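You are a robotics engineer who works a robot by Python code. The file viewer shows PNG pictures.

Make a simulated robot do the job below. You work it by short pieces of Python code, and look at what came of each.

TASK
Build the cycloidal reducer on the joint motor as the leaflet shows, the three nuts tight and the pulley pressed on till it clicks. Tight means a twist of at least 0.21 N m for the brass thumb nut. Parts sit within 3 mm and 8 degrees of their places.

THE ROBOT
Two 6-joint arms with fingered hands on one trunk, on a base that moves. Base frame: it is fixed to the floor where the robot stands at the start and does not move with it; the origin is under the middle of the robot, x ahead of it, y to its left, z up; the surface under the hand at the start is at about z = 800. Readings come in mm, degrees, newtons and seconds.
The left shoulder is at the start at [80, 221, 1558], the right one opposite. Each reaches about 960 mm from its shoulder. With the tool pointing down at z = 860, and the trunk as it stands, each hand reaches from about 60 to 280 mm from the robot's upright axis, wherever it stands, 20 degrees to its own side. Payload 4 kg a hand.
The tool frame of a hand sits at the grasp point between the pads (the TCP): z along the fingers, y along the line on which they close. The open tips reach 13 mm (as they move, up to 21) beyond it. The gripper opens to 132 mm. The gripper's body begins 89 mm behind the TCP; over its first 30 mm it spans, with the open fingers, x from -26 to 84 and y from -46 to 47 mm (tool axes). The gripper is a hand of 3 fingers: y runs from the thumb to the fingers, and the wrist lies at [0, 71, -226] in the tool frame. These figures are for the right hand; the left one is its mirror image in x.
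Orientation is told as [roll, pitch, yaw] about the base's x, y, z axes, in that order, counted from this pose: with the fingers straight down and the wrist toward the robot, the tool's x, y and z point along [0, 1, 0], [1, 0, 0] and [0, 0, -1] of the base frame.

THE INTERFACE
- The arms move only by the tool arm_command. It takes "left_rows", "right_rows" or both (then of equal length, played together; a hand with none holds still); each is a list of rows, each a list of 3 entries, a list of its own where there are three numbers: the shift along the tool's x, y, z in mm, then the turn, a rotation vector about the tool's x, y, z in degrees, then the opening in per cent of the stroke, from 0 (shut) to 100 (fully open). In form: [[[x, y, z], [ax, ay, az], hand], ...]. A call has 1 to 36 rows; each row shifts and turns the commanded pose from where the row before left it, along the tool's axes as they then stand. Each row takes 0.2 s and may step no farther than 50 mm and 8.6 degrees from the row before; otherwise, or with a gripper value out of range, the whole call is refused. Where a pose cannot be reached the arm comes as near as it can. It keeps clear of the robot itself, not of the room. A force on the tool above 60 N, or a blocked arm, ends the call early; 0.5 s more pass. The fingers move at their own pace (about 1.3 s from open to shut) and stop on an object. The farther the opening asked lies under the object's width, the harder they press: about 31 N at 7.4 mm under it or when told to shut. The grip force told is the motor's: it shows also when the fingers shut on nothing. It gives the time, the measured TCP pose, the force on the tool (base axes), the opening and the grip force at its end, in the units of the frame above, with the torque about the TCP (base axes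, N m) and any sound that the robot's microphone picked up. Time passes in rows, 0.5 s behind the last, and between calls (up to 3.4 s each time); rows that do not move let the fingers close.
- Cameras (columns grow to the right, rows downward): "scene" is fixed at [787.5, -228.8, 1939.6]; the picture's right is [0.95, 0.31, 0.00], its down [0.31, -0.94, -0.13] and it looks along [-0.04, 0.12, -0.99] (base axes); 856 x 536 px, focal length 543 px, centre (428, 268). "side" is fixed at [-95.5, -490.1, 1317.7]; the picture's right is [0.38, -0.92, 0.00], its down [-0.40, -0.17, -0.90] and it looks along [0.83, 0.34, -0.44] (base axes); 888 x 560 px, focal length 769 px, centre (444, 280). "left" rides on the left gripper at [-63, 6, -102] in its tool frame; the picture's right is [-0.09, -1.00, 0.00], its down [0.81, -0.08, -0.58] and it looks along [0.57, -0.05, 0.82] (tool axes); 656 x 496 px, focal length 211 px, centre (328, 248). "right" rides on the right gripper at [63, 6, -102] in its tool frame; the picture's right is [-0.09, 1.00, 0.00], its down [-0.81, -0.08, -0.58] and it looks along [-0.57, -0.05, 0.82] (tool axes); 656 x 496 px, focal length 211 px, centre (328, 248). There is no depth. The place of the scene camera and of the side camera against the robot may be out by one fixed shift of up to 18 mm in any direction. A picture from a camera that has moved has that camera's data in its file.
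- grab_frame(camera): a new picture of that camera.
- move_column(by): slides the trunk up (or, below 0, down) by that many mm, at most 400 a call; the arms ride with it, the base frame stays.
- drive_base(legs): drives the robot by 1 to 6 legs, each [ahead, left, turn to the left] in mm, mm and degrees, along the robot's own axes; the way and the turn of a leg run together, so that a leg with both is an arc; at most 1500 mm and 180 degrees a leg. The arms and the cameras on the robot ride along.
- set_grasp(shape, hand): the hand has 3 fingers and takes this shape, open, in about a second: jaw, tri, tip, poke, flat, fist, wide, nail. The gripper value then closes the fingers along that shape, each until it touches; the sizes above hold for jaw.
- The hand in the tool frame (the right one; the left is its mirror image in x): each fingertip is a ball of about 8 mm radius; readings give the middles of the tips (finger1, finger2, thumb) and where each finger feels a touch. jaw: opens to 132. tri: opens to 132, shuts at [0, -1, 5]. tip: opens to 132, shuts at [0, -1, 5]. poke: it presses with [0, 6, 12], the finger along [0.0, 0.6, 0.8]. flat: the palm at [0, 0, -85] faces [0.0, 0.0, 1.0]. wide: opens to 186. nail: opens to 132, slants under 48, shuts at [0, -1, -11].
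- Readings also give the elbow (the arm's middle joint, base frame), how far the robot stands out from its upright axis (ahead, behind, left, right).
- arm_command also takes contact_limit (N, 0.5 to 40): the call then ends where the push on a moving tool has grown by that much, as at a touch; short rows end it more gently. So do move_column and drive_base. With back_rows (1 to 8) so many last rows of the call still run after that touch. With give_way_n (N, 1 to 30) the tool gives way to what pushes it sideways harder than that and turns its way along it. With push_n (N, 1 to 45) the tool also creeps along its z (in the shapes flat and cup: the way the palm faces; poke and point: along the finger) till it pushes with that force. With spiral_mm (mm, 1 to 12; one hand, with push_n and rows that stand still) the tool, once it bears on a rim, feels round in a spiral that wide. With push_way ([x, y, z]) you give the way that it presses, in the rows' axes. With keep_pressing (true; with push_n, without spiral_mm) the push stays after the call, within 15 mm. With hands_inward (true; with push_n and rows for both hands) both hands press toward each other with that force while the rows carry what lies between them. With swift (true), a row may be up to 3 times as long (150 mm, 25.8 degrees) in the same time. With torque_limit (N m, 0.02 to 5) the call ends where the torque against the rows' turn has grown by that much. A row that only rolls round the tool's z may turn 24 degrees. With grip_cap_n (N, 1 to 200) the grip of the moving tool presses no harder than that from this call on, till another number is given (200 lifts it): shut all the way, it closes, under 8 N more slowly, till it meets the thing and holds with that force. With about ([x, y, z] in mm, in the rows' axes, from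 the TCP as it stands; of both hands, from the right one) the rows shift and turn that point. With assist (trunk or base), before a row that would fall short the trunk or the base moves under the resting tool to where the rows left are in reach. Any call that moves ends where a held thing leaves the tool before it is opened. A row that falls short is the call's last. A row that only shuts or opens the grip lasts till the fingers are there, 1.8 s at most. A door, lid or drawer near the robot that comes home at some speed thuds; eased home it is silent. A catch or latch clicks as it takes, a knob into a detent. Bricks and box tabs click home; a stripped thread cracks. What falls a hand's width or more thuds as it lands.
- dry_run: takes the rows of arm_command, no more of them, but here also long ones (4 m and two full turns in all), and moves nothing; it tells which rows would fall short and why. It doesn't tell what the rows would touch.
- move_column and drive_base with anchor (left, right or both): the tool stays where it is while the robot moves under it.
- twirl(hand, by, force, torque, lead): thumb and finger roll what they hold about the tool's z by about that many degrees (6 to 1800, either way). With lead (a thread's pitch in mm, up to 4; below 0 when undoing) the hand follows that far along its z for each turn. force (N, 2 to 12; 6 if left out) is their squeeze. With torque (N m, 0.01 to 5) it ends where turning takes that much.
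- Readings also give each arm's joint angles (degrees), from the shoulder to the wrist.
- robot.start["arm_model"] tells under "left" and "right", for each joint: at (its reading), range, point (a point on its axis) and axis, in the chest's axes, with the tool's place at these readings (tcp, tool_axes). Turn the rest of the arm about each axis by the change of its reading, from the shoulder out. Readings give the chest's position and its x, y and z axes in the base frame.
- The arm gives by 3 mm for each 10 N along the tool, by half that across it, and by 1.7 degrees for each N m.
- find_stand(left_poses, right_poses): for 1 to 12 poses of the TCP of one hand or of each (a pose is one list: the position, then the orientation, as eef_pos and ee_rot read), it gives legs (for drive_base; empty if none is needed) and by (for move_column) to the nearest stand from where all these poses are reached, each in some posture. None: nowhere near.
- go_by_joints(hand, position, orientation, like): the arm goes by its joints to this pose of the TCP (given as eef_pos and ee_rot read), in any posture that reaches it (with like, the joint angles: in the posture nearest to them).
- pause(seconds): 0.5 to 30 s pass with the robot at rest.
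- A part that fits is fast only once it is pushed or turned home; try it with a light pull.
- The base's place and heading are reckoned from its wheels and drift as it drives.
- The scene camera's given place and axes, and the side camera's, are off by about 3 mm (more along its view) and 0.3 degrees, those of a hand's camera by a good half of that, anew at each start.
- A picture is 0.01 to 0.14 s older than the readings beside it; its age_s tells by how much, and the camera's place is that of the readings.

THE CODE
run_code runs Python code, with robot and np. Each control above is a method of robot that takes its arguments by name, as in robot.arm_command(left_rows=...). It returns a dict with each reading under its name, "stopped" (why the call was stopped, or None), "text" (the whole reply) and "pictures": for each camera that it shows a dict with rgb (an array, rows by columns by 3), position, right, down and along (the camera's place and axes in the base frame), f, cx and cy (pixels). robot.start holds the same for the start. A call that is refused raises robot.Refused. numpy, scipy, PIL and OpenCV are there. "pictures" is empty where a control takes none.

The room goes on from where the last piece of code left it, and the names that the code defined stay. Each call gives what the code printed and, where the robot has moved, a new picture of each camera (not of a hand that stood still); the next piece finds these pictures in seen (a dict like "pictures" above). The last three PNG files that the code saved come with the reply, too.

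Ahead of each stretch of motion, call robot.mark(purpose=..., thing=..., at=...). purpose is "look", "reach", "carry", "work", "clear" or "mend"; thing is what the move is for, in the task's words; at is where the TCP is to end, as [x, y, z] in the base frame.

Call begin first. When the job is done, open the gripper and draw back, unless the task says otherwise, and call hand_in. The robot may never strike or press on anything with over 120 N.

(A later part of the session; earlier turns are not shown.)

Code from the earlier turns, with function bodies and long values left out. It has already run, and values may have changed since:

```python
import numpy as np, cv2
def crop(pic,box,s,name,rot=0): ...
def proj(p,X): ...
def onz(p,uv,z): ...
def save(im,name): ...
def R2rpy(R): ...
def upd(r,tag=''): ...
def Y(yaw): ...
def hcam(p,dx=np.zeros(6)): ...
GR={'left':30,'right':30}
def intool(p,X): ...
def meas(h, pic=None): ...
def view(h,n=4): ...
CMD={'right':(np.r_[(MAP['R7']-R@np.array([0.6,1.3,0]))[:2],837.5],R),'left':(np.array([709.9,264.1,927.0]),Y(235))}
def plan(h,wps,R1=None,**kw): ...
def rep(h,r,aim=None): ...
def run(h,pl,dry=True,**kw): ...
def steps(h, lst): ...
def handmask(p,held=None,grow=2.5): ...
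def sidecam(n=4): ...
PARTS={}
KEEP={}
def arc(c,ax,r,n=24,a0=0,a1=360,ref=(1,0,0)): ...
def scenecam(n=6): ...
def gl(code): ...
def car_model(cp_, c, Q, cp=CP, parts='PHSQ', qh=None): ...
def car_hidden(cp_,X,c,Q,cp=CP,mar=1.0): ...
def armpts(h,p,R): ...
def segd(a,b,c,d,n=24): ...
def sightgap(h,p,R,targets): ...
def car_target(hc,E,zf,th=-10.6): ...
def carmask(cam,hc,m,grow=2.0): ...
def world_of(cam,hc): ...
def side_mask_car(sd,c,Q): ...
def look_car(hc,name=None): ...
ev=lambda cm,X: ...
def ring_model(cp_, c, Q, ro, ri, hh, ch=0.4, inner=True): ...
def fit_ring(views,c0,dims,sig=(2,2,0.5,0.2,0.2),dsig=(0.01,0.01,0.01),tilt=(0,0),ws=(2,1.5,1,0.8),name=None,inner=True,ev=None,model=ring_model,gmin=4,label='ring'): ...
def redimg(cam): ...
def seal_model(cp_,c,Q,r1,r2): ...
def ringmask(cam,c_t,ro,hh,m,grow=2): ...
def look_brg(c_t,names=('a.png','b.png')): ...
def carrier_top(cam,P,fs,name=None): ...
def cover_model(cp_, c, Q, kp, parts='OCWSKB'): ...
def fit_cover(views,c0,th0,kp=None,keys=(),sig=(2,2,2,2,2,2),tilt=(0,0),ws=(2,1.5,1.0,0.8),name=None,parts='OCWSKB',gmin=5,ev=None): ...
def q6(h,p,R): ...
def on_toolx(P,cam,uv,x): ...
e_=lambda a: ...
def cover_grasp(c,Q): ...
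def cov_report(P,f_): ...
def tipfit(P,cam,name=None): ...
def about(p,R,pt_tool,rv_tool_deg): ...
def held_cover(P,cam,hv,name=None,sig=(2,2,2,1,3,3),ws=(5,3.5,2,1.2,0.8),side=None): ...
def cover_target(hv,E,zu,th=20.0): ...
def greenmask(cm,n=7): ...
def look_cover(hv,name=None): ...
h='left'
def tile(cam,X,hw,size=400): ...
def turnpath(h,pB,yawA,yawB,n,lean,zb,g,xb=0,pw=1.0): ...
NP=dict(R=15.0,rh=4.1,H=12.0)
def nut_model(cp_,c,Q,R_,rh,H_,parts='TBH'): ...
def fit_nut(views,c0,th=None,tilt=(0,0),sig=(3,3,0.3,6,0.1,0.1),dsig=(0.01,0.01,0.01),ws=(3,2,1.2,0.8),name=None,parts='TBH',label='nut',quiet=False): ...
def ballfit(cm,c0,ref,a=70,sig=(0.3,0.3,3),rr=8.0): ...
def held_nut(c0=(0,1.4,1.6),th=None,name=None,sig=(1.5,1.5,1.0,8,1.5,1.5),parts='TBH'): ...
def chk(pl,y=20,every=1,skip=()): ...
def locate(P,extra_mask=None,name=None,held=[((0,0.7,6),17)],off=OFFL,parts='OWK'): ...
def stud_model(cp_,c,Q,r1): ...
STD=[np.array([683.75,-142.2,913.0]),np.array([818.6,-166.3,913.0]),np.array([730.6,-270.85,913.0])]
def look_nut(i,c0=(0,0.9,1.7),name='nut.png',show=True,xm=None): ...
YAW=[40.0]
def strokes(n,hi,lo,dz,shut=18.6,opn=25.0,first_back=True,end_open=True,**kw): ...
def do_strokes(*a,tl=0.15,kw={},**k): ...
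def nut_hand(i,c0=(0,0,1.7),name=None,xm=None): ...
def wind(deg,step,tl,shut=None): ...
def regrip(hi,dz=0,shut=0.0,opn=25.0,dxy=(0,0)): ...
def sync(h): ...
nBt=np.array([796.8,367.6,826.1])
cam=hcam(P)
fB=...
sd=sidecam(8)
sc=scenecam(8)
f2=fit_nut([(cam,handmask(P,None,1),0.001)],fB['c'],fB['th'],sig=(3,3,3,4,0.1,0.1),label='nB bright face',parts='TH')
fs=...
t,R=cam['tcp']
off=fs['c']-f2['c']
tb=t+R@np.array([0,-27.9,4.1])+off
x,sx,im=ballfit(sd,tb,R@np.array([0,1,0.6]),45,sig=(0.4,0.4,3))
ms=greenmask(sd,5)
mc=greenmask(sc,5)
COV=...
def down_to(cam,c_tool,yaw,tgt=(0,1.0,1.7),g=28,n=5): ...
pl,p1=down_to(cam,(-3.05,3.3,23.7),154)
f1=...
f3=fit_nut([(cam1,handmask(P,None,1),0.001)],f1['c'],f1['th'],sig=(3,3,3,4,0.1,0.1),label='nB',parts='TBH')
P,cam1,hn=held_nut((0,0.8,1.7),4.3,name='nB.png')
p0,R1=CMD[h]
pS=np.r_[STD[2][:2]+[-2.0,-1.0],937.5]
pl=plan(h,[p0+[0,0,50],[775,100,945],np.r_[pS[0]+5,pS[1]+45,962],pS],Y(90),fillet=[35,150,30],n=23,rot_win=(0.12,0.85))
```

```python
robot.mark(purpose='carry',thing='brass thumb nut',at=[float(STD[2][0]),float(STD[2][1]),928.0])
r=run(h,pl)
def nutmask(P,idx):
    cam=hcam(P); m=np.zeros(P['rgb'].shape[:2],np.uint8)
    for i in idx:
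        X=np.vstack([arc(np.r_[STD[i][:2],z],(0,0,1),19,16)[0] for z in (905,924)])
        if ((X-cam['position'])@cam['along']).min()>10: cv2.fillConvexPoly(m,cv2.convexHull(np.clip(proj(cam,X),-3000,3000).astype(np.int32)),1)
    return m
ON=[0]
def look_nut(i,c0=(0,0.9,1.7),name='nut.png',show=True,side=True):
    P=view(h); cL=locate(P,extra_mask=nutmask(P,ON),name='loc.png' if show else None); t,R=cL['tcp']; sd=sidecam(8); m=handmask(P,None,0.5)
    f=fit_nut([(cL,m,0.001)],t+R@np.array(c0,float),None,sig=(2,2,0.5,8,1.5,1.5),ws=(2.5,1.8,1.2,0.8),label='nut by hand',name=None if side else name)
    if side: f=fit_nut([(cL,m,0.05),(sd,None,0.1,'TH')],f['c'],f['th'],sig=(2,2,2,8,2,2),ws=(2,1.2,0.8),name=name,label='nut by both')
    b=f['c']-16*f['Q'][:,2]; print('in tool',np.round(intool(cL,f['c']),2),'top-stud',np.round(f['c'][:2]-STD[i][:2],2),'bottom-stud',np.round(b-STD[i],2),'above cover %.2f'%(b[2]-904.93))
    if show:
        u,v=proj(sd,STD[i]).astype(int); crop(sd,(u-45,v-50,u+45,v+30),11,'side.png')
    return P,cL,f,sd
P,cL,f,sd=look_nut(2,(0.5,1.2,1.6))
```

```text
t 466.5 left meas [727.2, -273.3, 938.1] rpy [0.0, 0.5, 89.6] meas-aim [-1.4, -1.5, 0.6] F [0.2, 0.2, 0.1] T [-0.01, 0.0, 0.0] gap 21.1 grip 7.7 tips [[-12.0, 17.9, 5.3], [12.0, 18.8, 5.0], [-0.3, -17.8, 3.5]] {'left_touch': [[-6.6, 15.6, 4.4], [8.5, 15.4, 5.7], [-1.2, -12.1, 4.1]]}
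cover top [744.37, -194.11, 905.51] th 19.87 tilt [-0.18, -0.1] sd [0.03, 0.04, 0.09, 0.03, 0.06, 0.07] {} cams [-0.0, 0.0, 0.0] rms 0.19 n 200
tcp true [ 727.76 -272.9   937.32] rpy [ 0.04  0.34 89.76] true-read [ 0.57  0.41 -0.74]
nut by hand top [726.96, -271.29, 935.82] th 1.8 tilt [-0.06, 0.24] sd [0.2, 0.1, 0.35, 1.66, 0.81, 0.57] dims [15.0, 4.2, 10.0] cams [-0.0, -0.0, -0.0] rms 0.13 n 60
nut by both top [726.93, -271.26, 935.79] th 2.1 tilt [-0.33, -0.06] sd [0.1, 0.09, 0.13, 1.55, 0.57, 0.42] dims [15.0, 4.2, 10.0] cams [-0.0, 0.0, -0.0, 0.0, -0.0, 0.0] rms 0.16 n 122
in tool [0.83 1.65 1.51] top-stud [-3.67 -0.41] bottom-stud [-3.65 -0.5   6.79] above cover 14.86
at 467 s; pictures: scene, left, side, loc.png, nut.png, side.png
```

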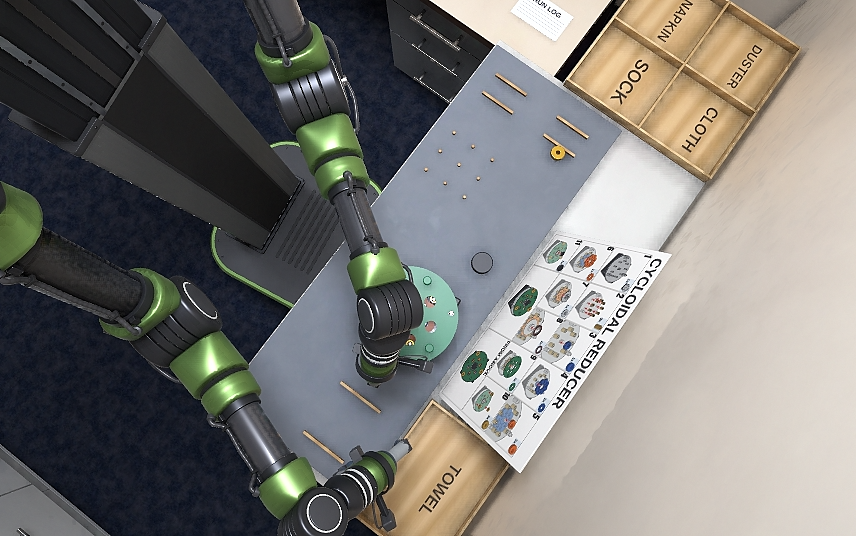

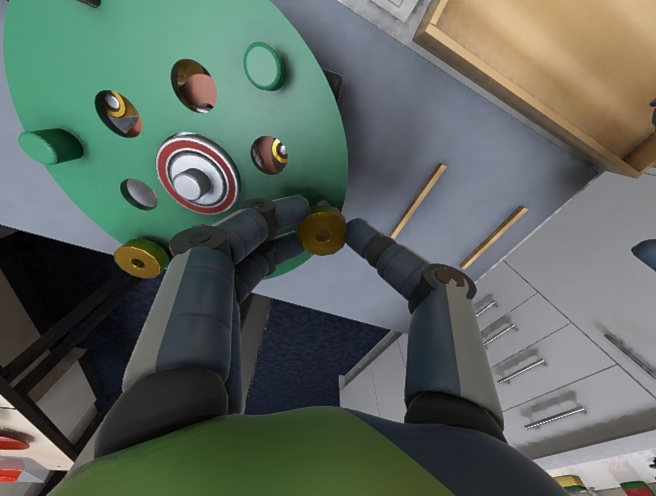

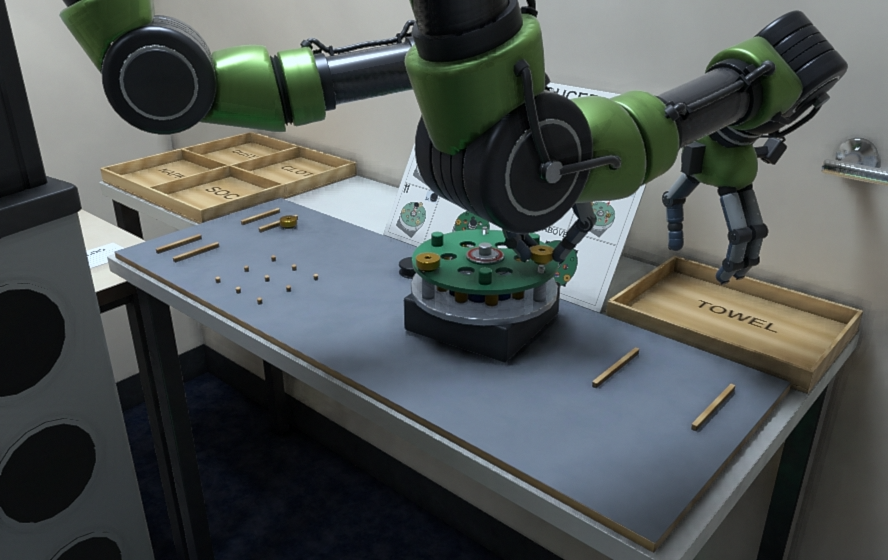

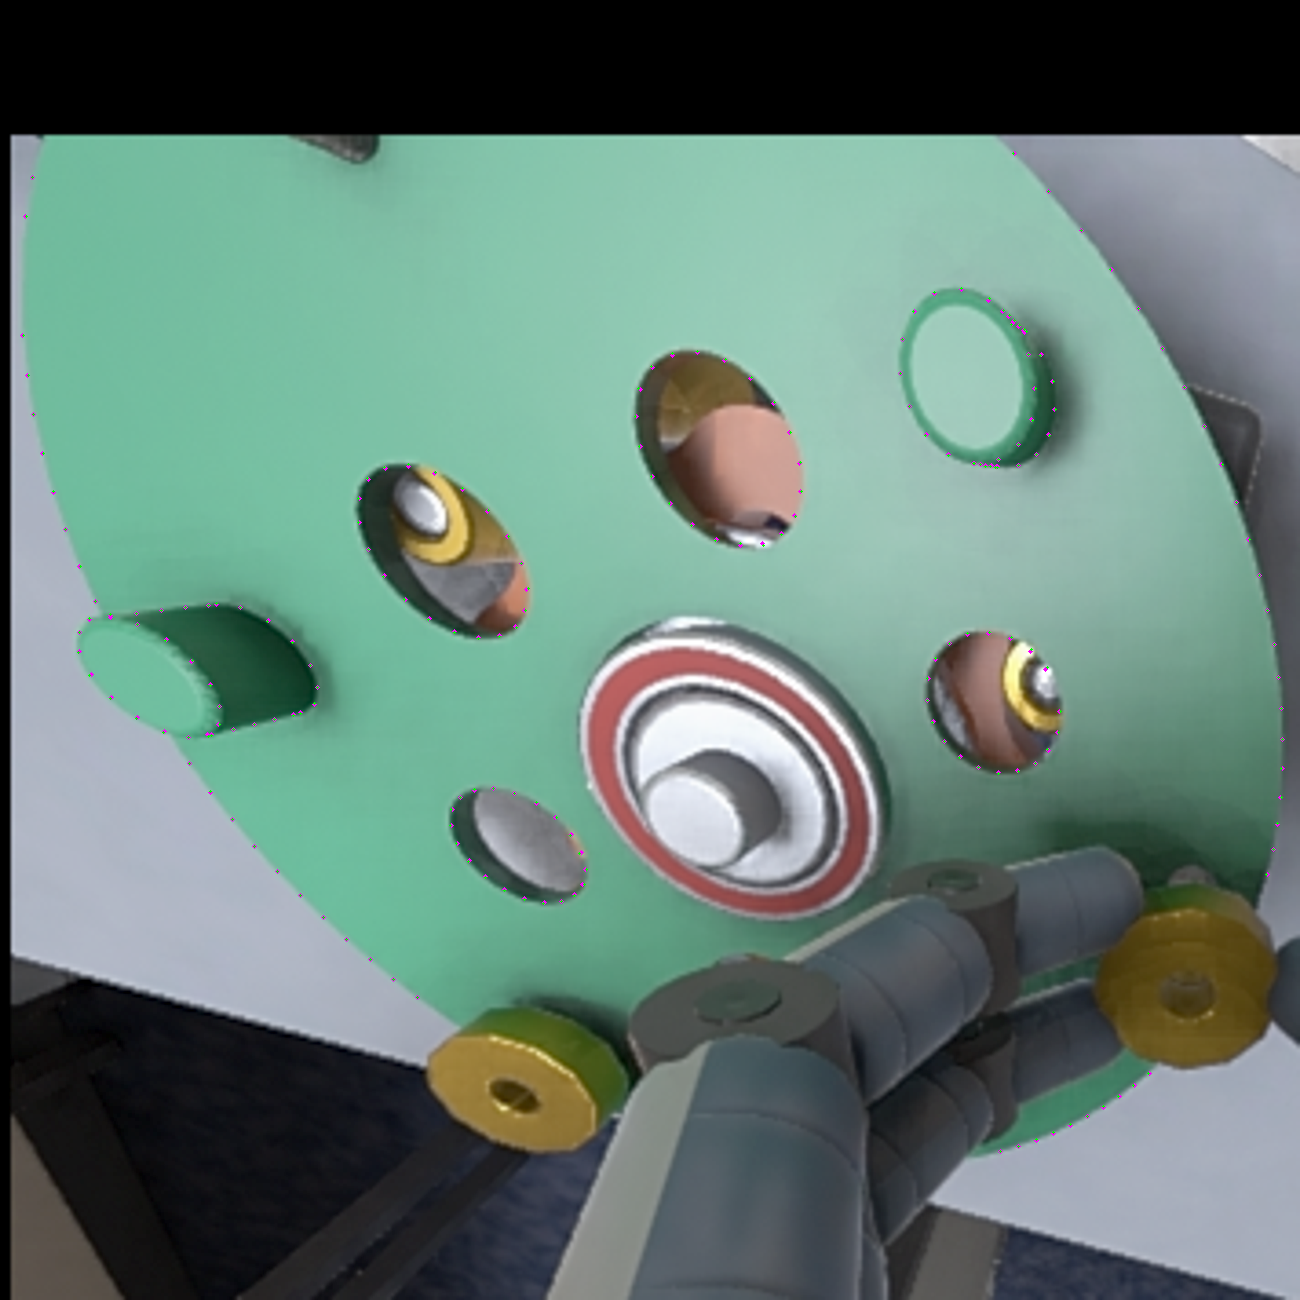

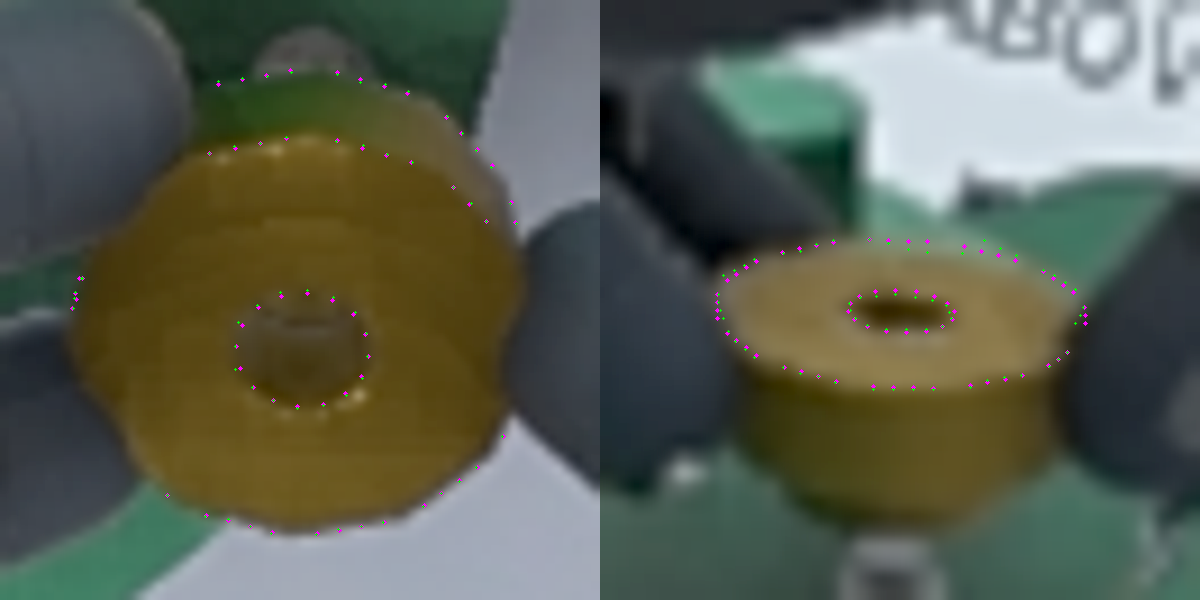

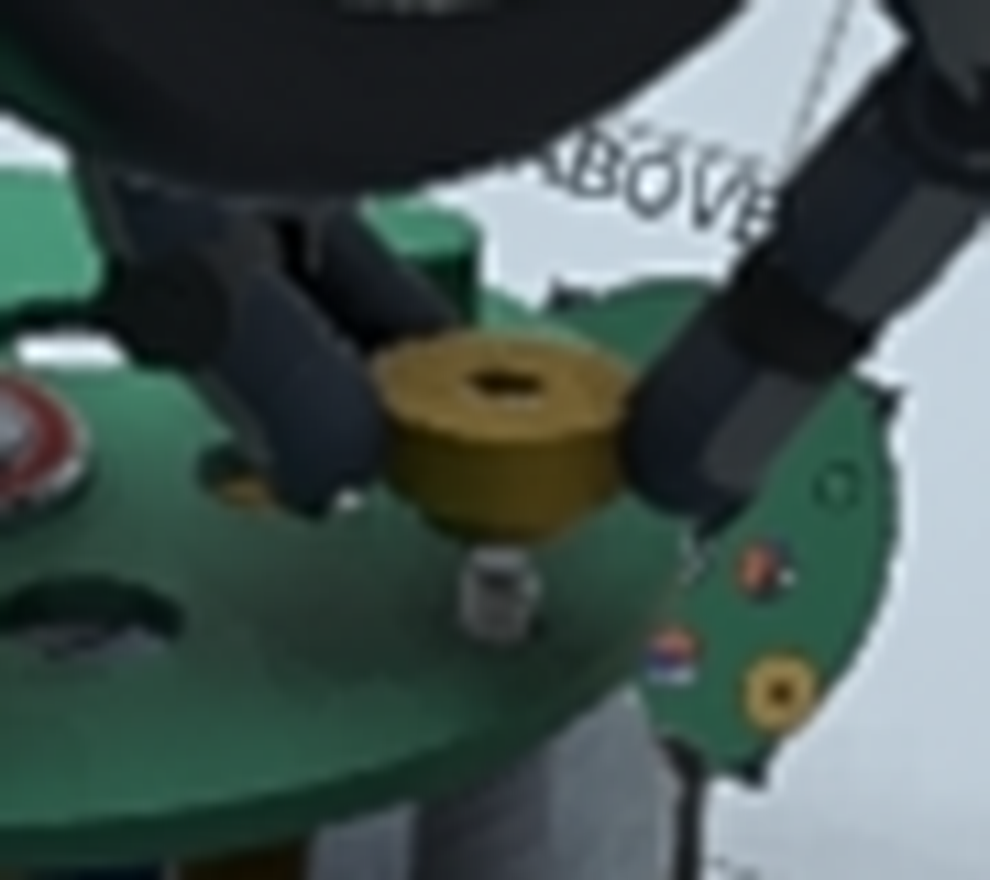

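```python
p0,R1=CMD[h]; d=np.array([3.9,0.75,0])
lst=[(p0+d*0.6+[0,0,-1.5],R1,0),(p0+d+[0,0,-3.5],R1,0)]+[(p0+d+[0,0,-z],R1,0) for z in np.arange(5,13.8,1.25)]
robot.mark(purpose='carry',thing='brass thumb nut',at=[float(STD[2][0]),float(STD[2][1]),928.0])
r=run(h,steps(h,lst),contact_limit=3)
P,cL,f,sd=look_nut(2,(0.8,1.6,1.6),show=False)
u,v=proj(sd,STD[2]).astype(int); crop(sd,(u-45,v-50,u+45,v+30),11,'side.png')
```

```text
t 469.1 left meas [731.3, -272.6, 929.0] rpy [0.1, 0.4, 89.7] meas-aim [-1.2, -1.5, 5.2] F [-1.9, -0.6, 1.3] T [0.03, 0.0, 0.01] gap 21.6 grip 6.9 tips [[-11.8, 17.6, 5.0], [12.0, 18.8, 5.0], [-0.1, -18.8, 3.5]] STOP stopped in row 10 (left hand): the force on the tool changed by as much as was asked; the commanded pose now lies on the row's line, as far along as the tool got {'left_touch': [[-7.1, 14.2, 4.5], [7.3, 15.3, 5.2], [-0.9, -12.6, 3.5]], 'stopped in row 10 (left hand)': "the force on the tool changed by as much as was asked; the commanded pose now lies on the row's line, as far along as the tool got"}
cover top [744.23, -194.43, 906.14] th 19.91 tilt [-0.09, -0.25] sd [0.03, 0.04, 0.07, 0.03, 0.06, 0.08] {} cams [-0.0, 0.0, 0.0] rms 0.19 n 197
tcp true [ 732.05 -271.74  927.74] rpy [ 0.24  0.32 89.78] true-read [ 0.7   0.81 -1.23]
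nut by hand top [730.96, -270.55, 926.55] th 2.5 tilt [0.05, -0.28] sd [0.2, 0.1, 0.35, 1.66, 0.82, 0.58] dims [15.0, 4.2, 10.0] cams [-0.0, -0.0, -0.0] rms 0.12 n 60
nut by both top [730.67, -270.58, 926.04] th 2.3 tilt [0.42, -0.01] sd [0.1, 0.09, 0.12, 1.65, 0.57, 0.42] dims [15.0, 4.2, 10.0] cams [-0.0, 0.0, -0.0, 0.0, -0.0, 0.0] rms 0.16 n 122
in tool [1.37 1.17 1.7 ] top-stud [0.07 0.27] bottom-stud [ 0.08  0.39 -2.96] above cover 5.11
at 469 s; pictures: scene, left, side, nut.png, side.png
```

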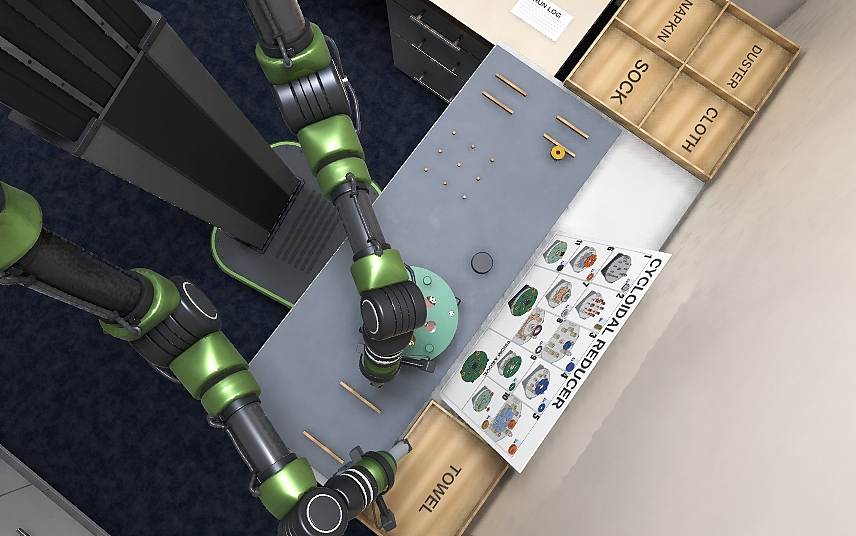

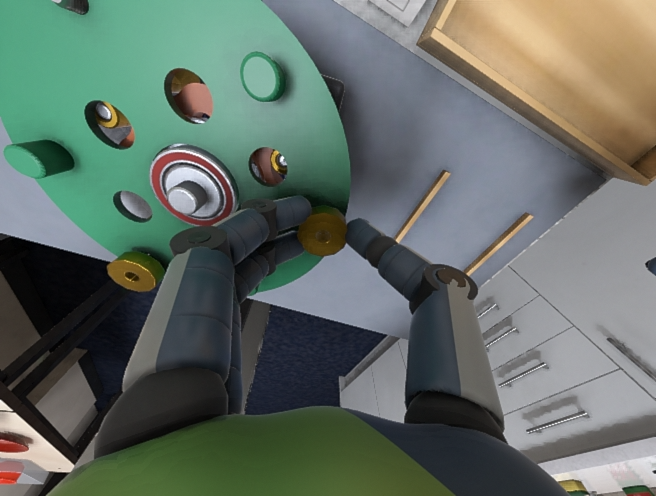

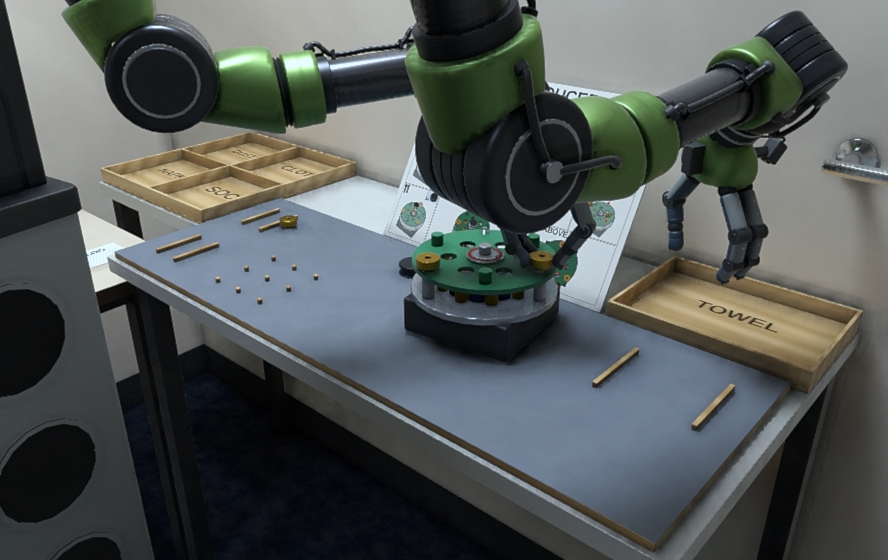

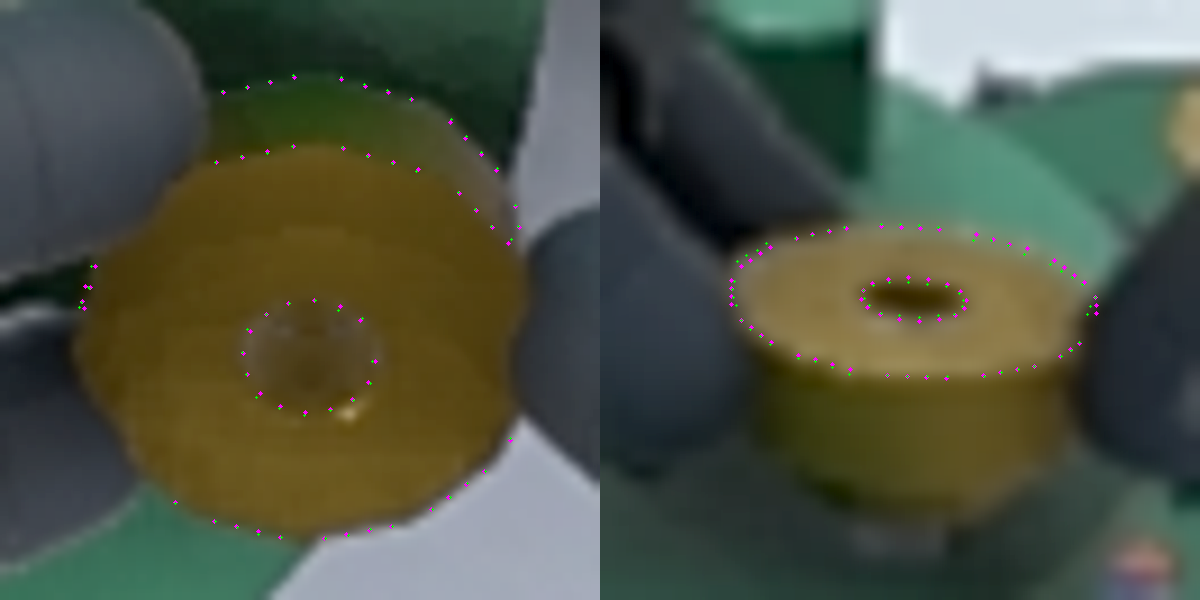

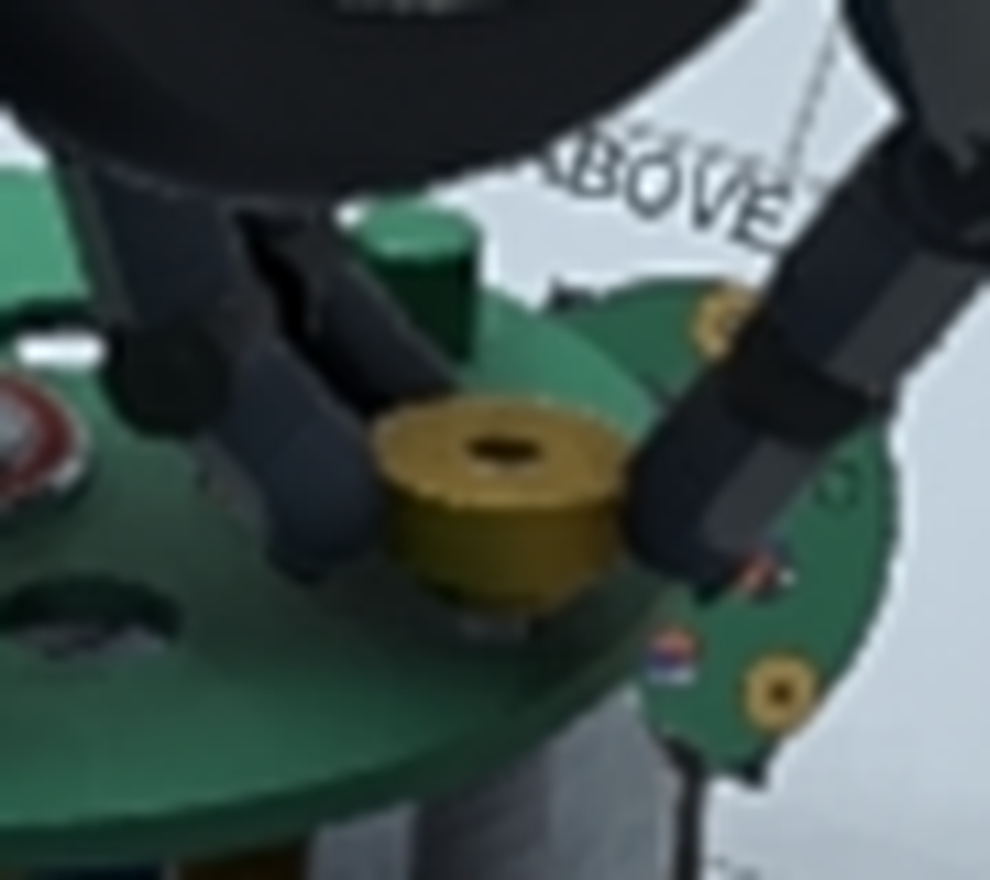

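```python
robot.mark(purpose='work',thing='brass thumb nut',at=[float(STD[2][0]),float(STD[2][1]),923.0])
def start_thread(y0,lo,dxy,n=10):
    a=(y0-lo)/n
    rows=[[[float(dxy[0]),float(dxy[1]),0.25],[0,0,a*0.5],0]]+[[[0,0,0.04],[0,0,a],0]]*(n-1)+[[[0,0,0],[0,0,a*0.5],0]]
    t=robot.dry_run(left_rows=rows)['text']; assert 'short' not in t,t
    r=upd(robot.arm_command(left_rows=rows,torque_limit=0.12)); rep(h,r); GR[h]=0
    YAW[0]=lo if not r.get('stopped') else R2rpy(meas(h)[1])[2]; return r
r=start_thread(90,12,(1.1,0.3))
def nut_hand(i,c0=(0,0,1.7),name=None):
    P=view(h); cL=locate(P,extra_mask=nutmask(P,ON)); t,R=cL['tcp']; m=handmask(P,None,0.5)
    f=fit_nut([(cL,m,0.001)],np.r_[STD[i][:2],(t+R@np.array(c0,float))[2]],None,sig=(0.02,0.02,2,8,0.3,0.3),ws=(2.5,1.8,1.2,0.8),label='nut on its stud',name=name)
    print('in tool',np.round(intool(cL,f['c']),2),'above cover %.2f'%(f['c'][2]-16-904.93),'th %.1f'%(f['th']%30)); return P,cL,f
P,cL,f=nut_hand(2,name='nut.png')
```

```text
t 471.8 left meas [728.8, -272.0, 928.6] rpy [-0.5, 0.1, 11.4] F [-2.9, -1.9, -0.1] T [-0.01, 0.08, -0.01] gap 22.0 grip 8.1 tips [[-11.8, 17.6, 5.0], [12.7, 17.5, 3.8], [-0.1, -18.8, 3.5]] {'left_touch': [[-6.7, 13.7, 5.0], [6.9, 13.8, 3.4], [0.4, -12.6, 3.6]]}
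cover top [743.77, -194.07, 906.38] th 19.59 tilt [-0.15, -0.17] sd [0.08, 0.13, 0.19, 0.1, 0.12, 0.12] {} cams [0.0, -0.0, -0.0] rms 0.13 n 182
tcp true [ 730.38 -271.62  927.  ] rpy [-0.38  0.19 11.82] true-read [ 1.57  0.34 -1.55]
nut on its stud top [730.6, -270.85, 925.06] th 14.6 tilt [-0.07, -0.03] sd [0.02, 0.02, 0.14, 1.39, 0.28, 0.28] dims [15.0, 4.2, 10.0] cams [0.0, -0.0, -0.0] rms 0.19 n 55
in tool [0.72 0.38 1.94] above cover 4.13 th 14.6
at 472 s; pictures: scene, left, side, nut.png
```

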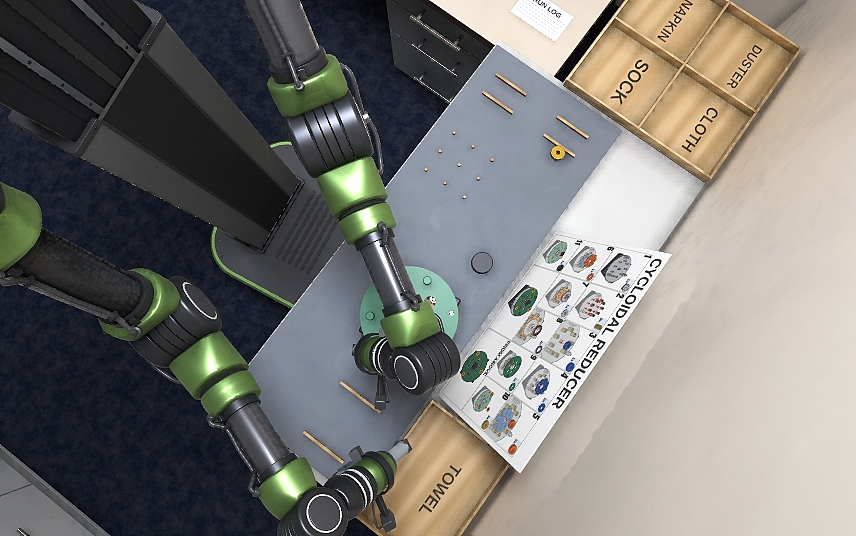

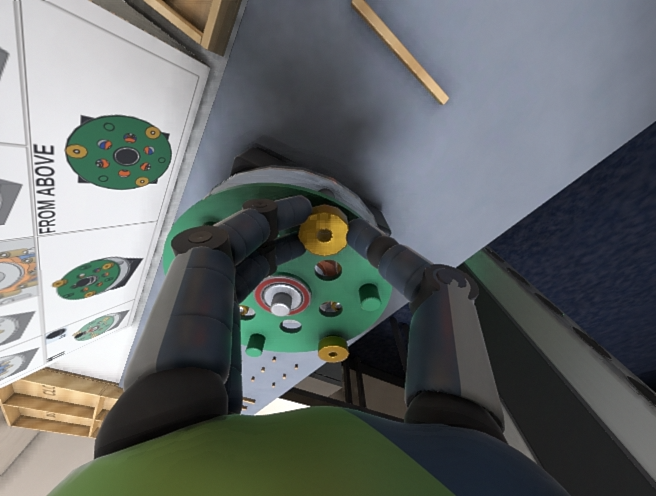

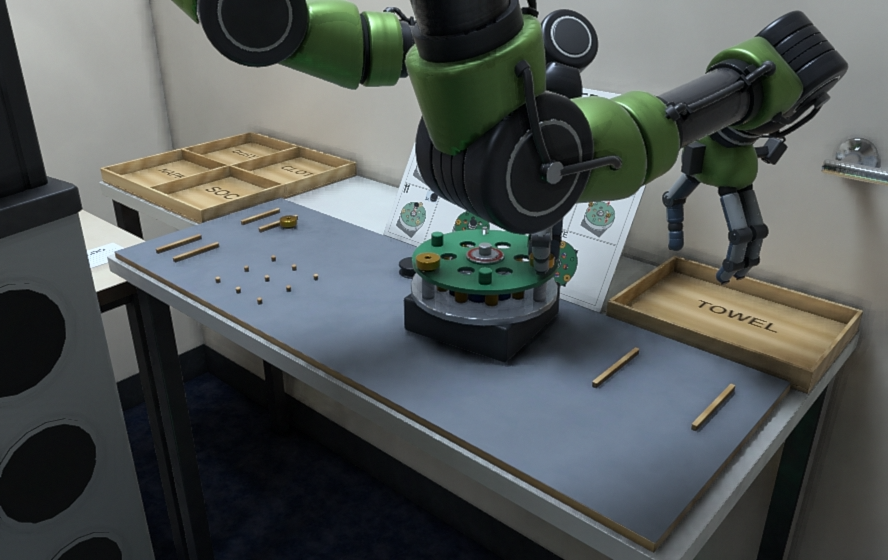

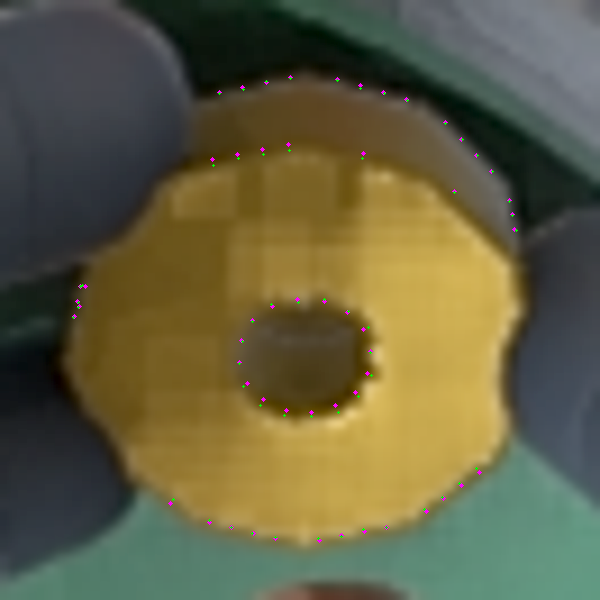

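```python
def phases(n,hi,lo,dz,shut=17.8,opn=25.0,dxy=(0,0)):
    out=[]; y=YAW[0]
    for k in range(n):
        if y<hi-1:
            rows=[[[0,0,0],[0,0,0],opn]]; b=hi-y; nb=int(np.ceil(b/20.5)); w=np.ones(nb)
            if nb>2: w[0]=w[-1]=0.72
            rows+=[[[0,0,0],[0,0,-float(a)],opn] for a in w/w.sum()*b]
            s=dxy if k==0 else (0,0)
            rows.append([[float(s[0]),float(s[1]),float(dz)],[0,0,0],shut]); y=hi; out.append((rows,y))
        t=y-lo; nt=int(np.ceil(t/14.5)); w=np.ones(nt); w[0]=w[-1]=0.65
        out.append(([[[0,0,0],[0,0,float(a)],shut] for a in w/w.sum()*t],lo)); y=lo
    return out
def run_phases(ph,cap=10):
    while ph:
        rows=[]
        while ph and len(rows)+len(ph[0][0])<=36: a,y=ph.pop(0); rows+=a
        t=robot.dry_run(left_rows=rows)['text']; assert 'short' not in t,t
        r=upd(robot.arm_command(left_rows=rows,grip_cap_n=cap)); rep(h,r); GR[h]=rows[-1][2]; YAW[0]=y
        if r.get('stopped') or abs(r['left_wrist_torque'][2])>0.12 or np.linalg.norm(r['left_ft_force'])>12: print('halt'); break
    return r
r=run_phases(phases(5,112,12,0.33,dxy=(0.5,0.0)))
P,cL,f=nut_hand(2,name='nut.png')
sd=sidecam(8); u,v=proj(sd,STD[2]).astype(int); crop(sd,(u-45,v-50,u+45,v+30),11,'side.png')
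```

```text
t 484.6 left meas [729.8, -272.6, 928.9] rpy [0.1, 0.4, 111.4] F [0.5, -1.5, 1.3] T [0.02, 0.02, 0.02] gap 24.1 grip 3.7 tips [[-11.8, 18.2, 4.4], [11.6, 18.6, 5.2], [0.3, -20.1, 3.6]] {'left_touch': [[-7.6, 13.3, 5.8], [6.5, 13.8, 5.4], [1.1, -13.0, 2.9]]}
t 494.9 left meas [729.9, -271.8, 927.2] rpy [-0.1, -0.1, 11.4] F [-1.4, -3.0, -0.6] T [0.0, 0.03, 0.03] gap 24.0 grip 0.0 tips [[-12.2, 20.1, 5.0], [12.4, 19.8, 4.9], [0.2, -20.9, 3.7]] {'left_touch': [None, None, [1.4, -14.2, 3.7]]}
cover top [743.72, -193.63, 906.49] th 19.87 tilt [-0.11, -0.09] sd [0.08, 0.14, 0.19, 0.09, 0.11, 0.11] {} cams [0.0, -0.0, -0.0] rms 0.13 n 187
tcp true [ 731.16 -271.8   925.61] rpy [-0.   -0.13 11.53] true-read [ 1.22 -0.   -1.63]
nut on its stud top [730.6, -270.85, 924.17] th 35.9 tilt [-0.11, -0.11] sd [0.02, 0.02, 0.12, 1.73, 0.28, 0.28] dims [15.0, 4.2, 10.0] cams [-0.0, -0.0, -0.0] rms 0.20 n 65
in tool [ 1.05 -0.36  1.44] above cover 3.24 th 5.9
at 495 s; pictures: scene, side, nut.png, side.png
```

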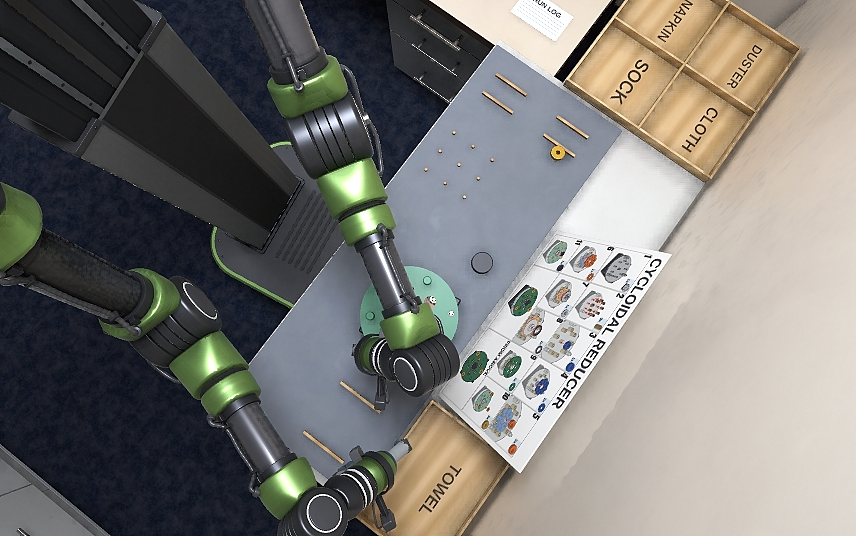

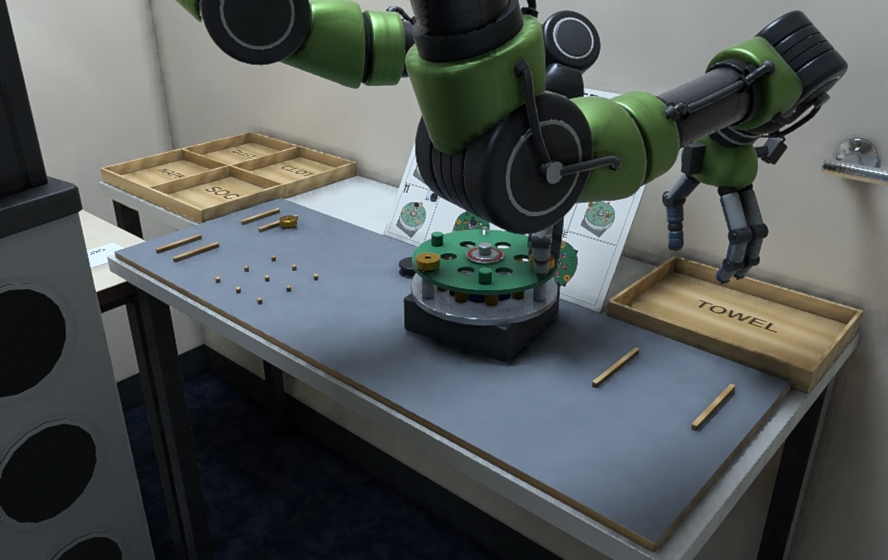

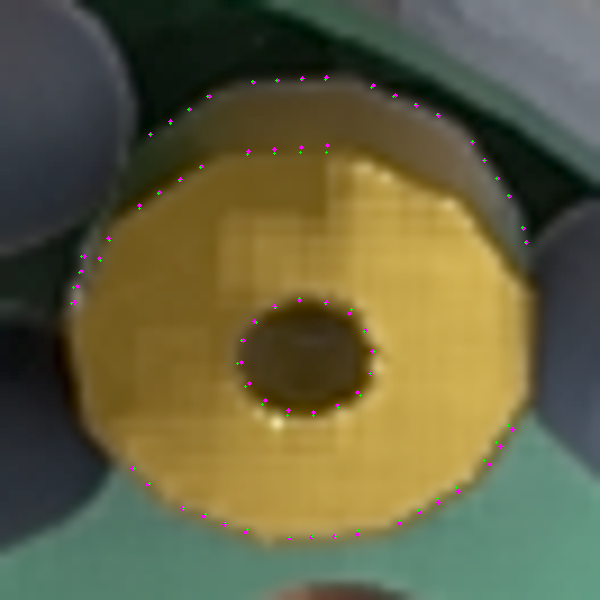

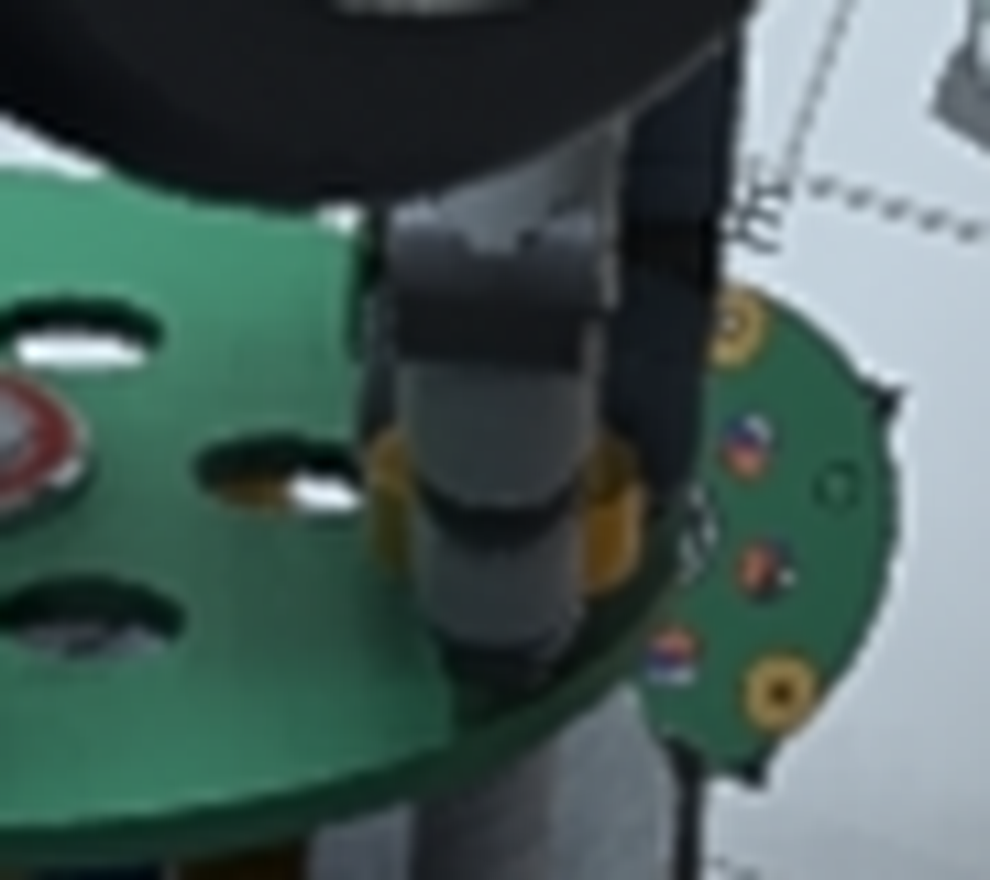

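```python
ph=phases(6,112,12,0.28,shut=13,dxy=(0.0,-0.4))[:-1]
r=run_phases(ph,cap=9)
P,cL,f,sd=look_nut(2,(0,0.7,1.5),show=False)
```

```text
t 506.5 left meas [729.9, -270.6, 925.7] rpy [-0.1, 0.3, 111.5] F [-0.8, 0.7, -0.5] T [0.03, -0.02, 0.0] gap 24.4 grip 6.3 tips [[-11.9, 18.6, 5.4], [11.6, 18.3, 4.4], [0.0, -19.9, 3.1]] {'left_touch': [[-7.9, 13.4, 4.9], [7.9, 13.5, 4.7], [-1.2, -13.1, 3.1]]}
t 517.2 left meas [730.1, -271.6, 924.4] rpy [-0.1, -0.0, 11.6] F [-1.9, 2.9, -0.3] T [0.0, 0.01, 0.05] gap 24.4 grip 9.2 tips [[-11.8, 17.8, 5.3], [11.8, 16.8, 4.2], [0.0, -19.9, 3.1]] {'left_touch': [[-9.0, 13.2, 4.9], [7.9, 11.7, 3.3], [-2.2, -14.4, 3.0]]}
t 520.6 left meas [729.6, -272.7, 924.6] rpy [-0.2, 0.2, 111.4] F [0.1, -0.3, 0.2] T [0.01, 0.0, 0.0] gap 24.9 grip 8.6 tips [[-12.6, 18.5, 4.8], [12.0, 18.9, 4.9], [0.0, -19.9, 3.1]] {'left_touch': [[-9.1, 12.8, 5.5], [9.1, 13.1, 4.6], [-1.0, -13.2, 3.9]]}
cover top [744.25, -194.34, 905.53] th 19.90 tilt [-0.15, -0.19] sd [0.03, 0.04, 0.09, 0.03, 0.08, 0.1] {} cams [0.0, 0.0, 0.0] rms 0.23 n 144
tcp true [ 730.25 -272.04  923.93] rpy [ -0.13   0.03 111.57] true-read [ 0.67  0.7  -0.71]
nut by hand top [730.43, -270.77, 922.52] th 4.8 tilt [-0.32, -0.44] sd [0.19, 0.12, 0.36, 1.72, 0.8, 0.58] dims [15.0, 4.2, 10.0] cams [-0.0, -0.0, -0.0] rms 0.14 n 62
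nut by both top [730.71, -270.6, 923.09] th 4.1 tilt [0.65, -0.7] sd [0.09, 0.08, 0.12, 1.64, 0.53, 0.42] dims [15.0, 4.2, 10.0] cams [-0.0, 0.0, -0.0, 0.0, -0.0, 0.0] rms 0.14 n 124
in tool [-0.96  1.17  0.84] top-stud [0.11 0.25] bottom-stud [ 0.31  0.43 -5.91] above cover 2.16
at 521 s; pictures: scene, left, side, nut.png
```

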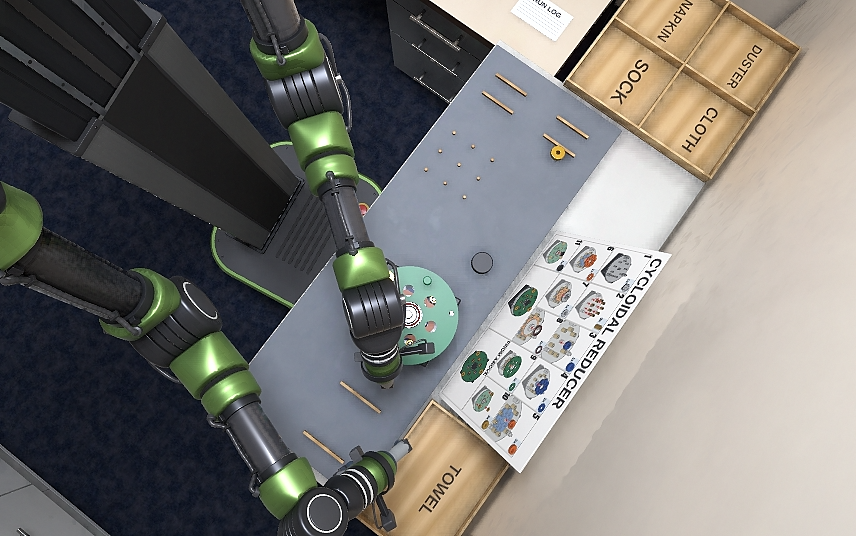

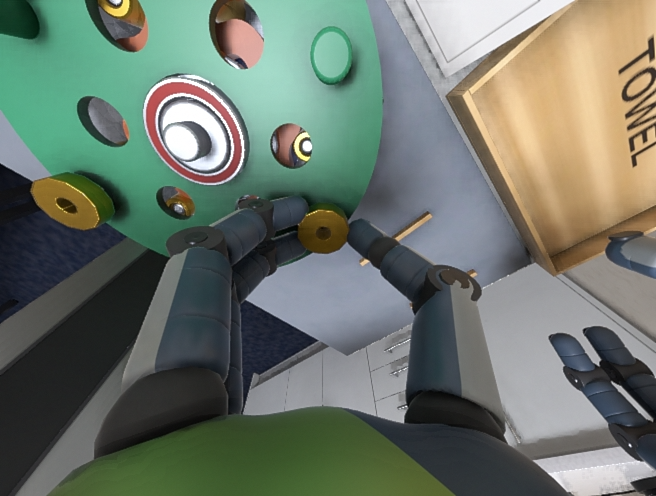

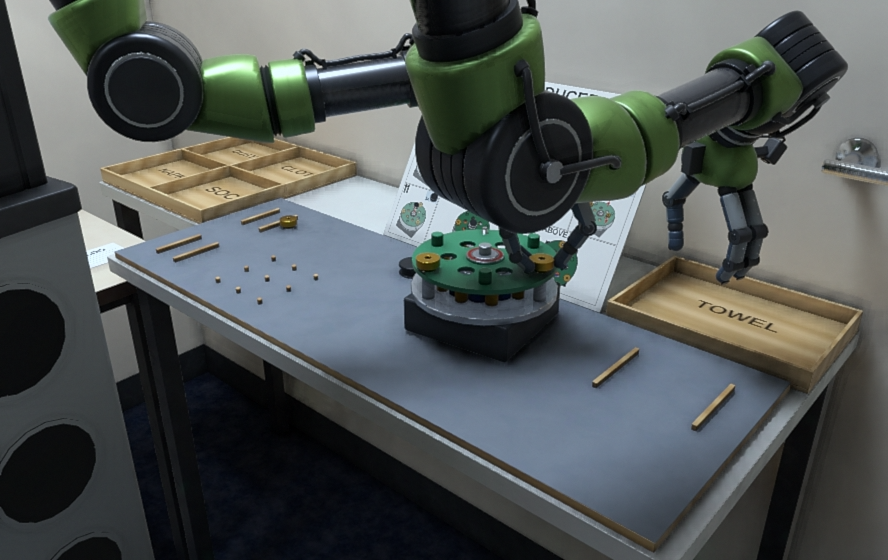

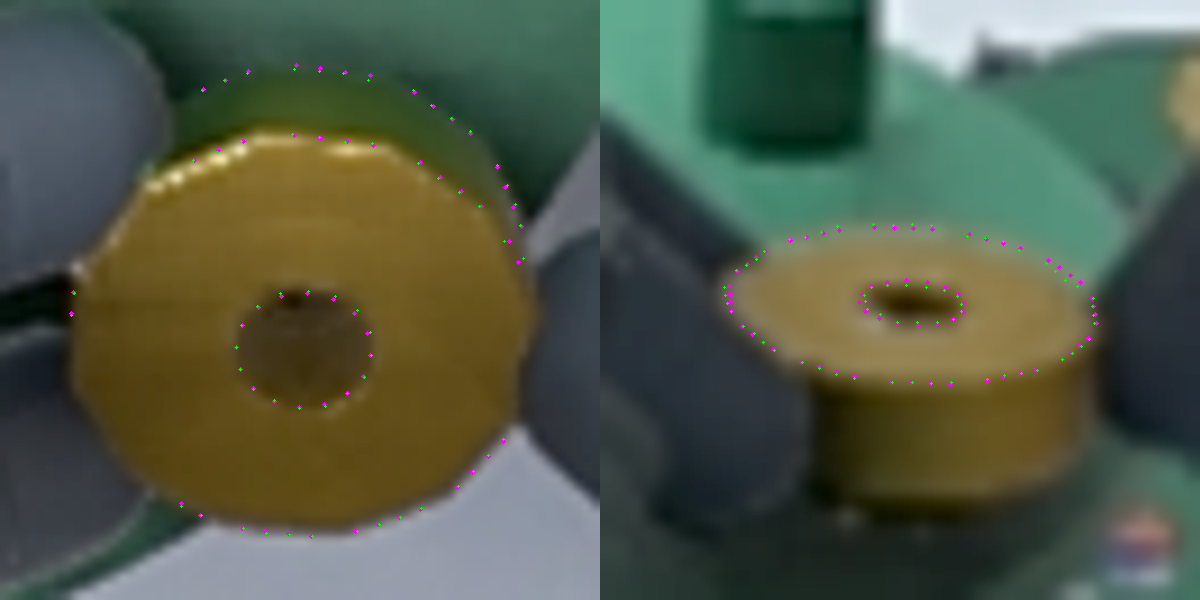

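```python
ph=phases(6,112,12,0.18,shut=13)[:-1]
r=run_phases(ph,cap=9)
P,cL,f,sd=look_nut(2,(0,0.7,1.5),show=False)
```

```text
t 531.3 left meas [729.5, -271.2, 924.1] rpy [-0.2, 0.1, 11.8] F [-1.5, 4.0, 0.4] T [0.03, 0.02, 0.02] gap 23.4 grip 9.0 tips [[-13.1, 17.6, 5.2], [12.5, 19.2, 4.1], [-0.7, -19.0, 3.4]] {'left_touch': [[-8.1, 13.6, 4.7], [7.8, 14.6, 4.2], [0.7, -13.0, 3.0]]}
t 543.8 left meas [730.1, -271.9, 923.2] rpy [0.0, 0.1, 111.9] F [1.4, -0.5, 0.8] T [-0.02, -0.03, -0.01] gap 24.4 grip 9.1 tips [[-11.4, 18.9, 5.1], [12.9, 17.8, 5.3], [0.5, -20.1, 3.1]] {'left_touch': [[-8.3, 14.4, 5.8], [8.4, 12.6, 5.1], [-0.6, -12.3, 3.8]]}
cover top [743.92, -194.26, 905.85] th 19.97 tilt [-0.08, -0.18] sd [0.03, 0.04, 0.09, 0.04, 0.09, 0.1] {} cams [0.0, 0.0, 0.0] rms 0.22 n 142
tcp true [ 731.   -271.24  922.27] rpy [  0.1    0.07 111.96] true-read [ 0.89  0.66 -0.94]
nut by hand top [730.45, -270.67, 920.76] th 2.9 tilt [-0.19, -0.52] sd [0.19, 0.12, 0.37, 1.67, 0.75, 0.55] dims [15.0, 4.2, 10.0] cams [0.0, 0.0, 0.0] rms 0.12 n 61
nut by both top [730.73, -270.58, 921.3] th 2.5 tilt [0.85, -0.64] sd [0.09, 0.08, 0.12, 1.57, 0.52, 0.41] dims [15.0, 4.2, 10.0] cams [0.0, -0.0, 0.0, -0.0, 0.0, -0.0] rms 0.13 n 125
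in tool [-0.    0.71  0.97] top-stud [0.13 0.27] bottom-stud [ 0.31  0.5  -7.7 ] above cover 0.37
at 544 s; pictures: scene, side, nut.png
```

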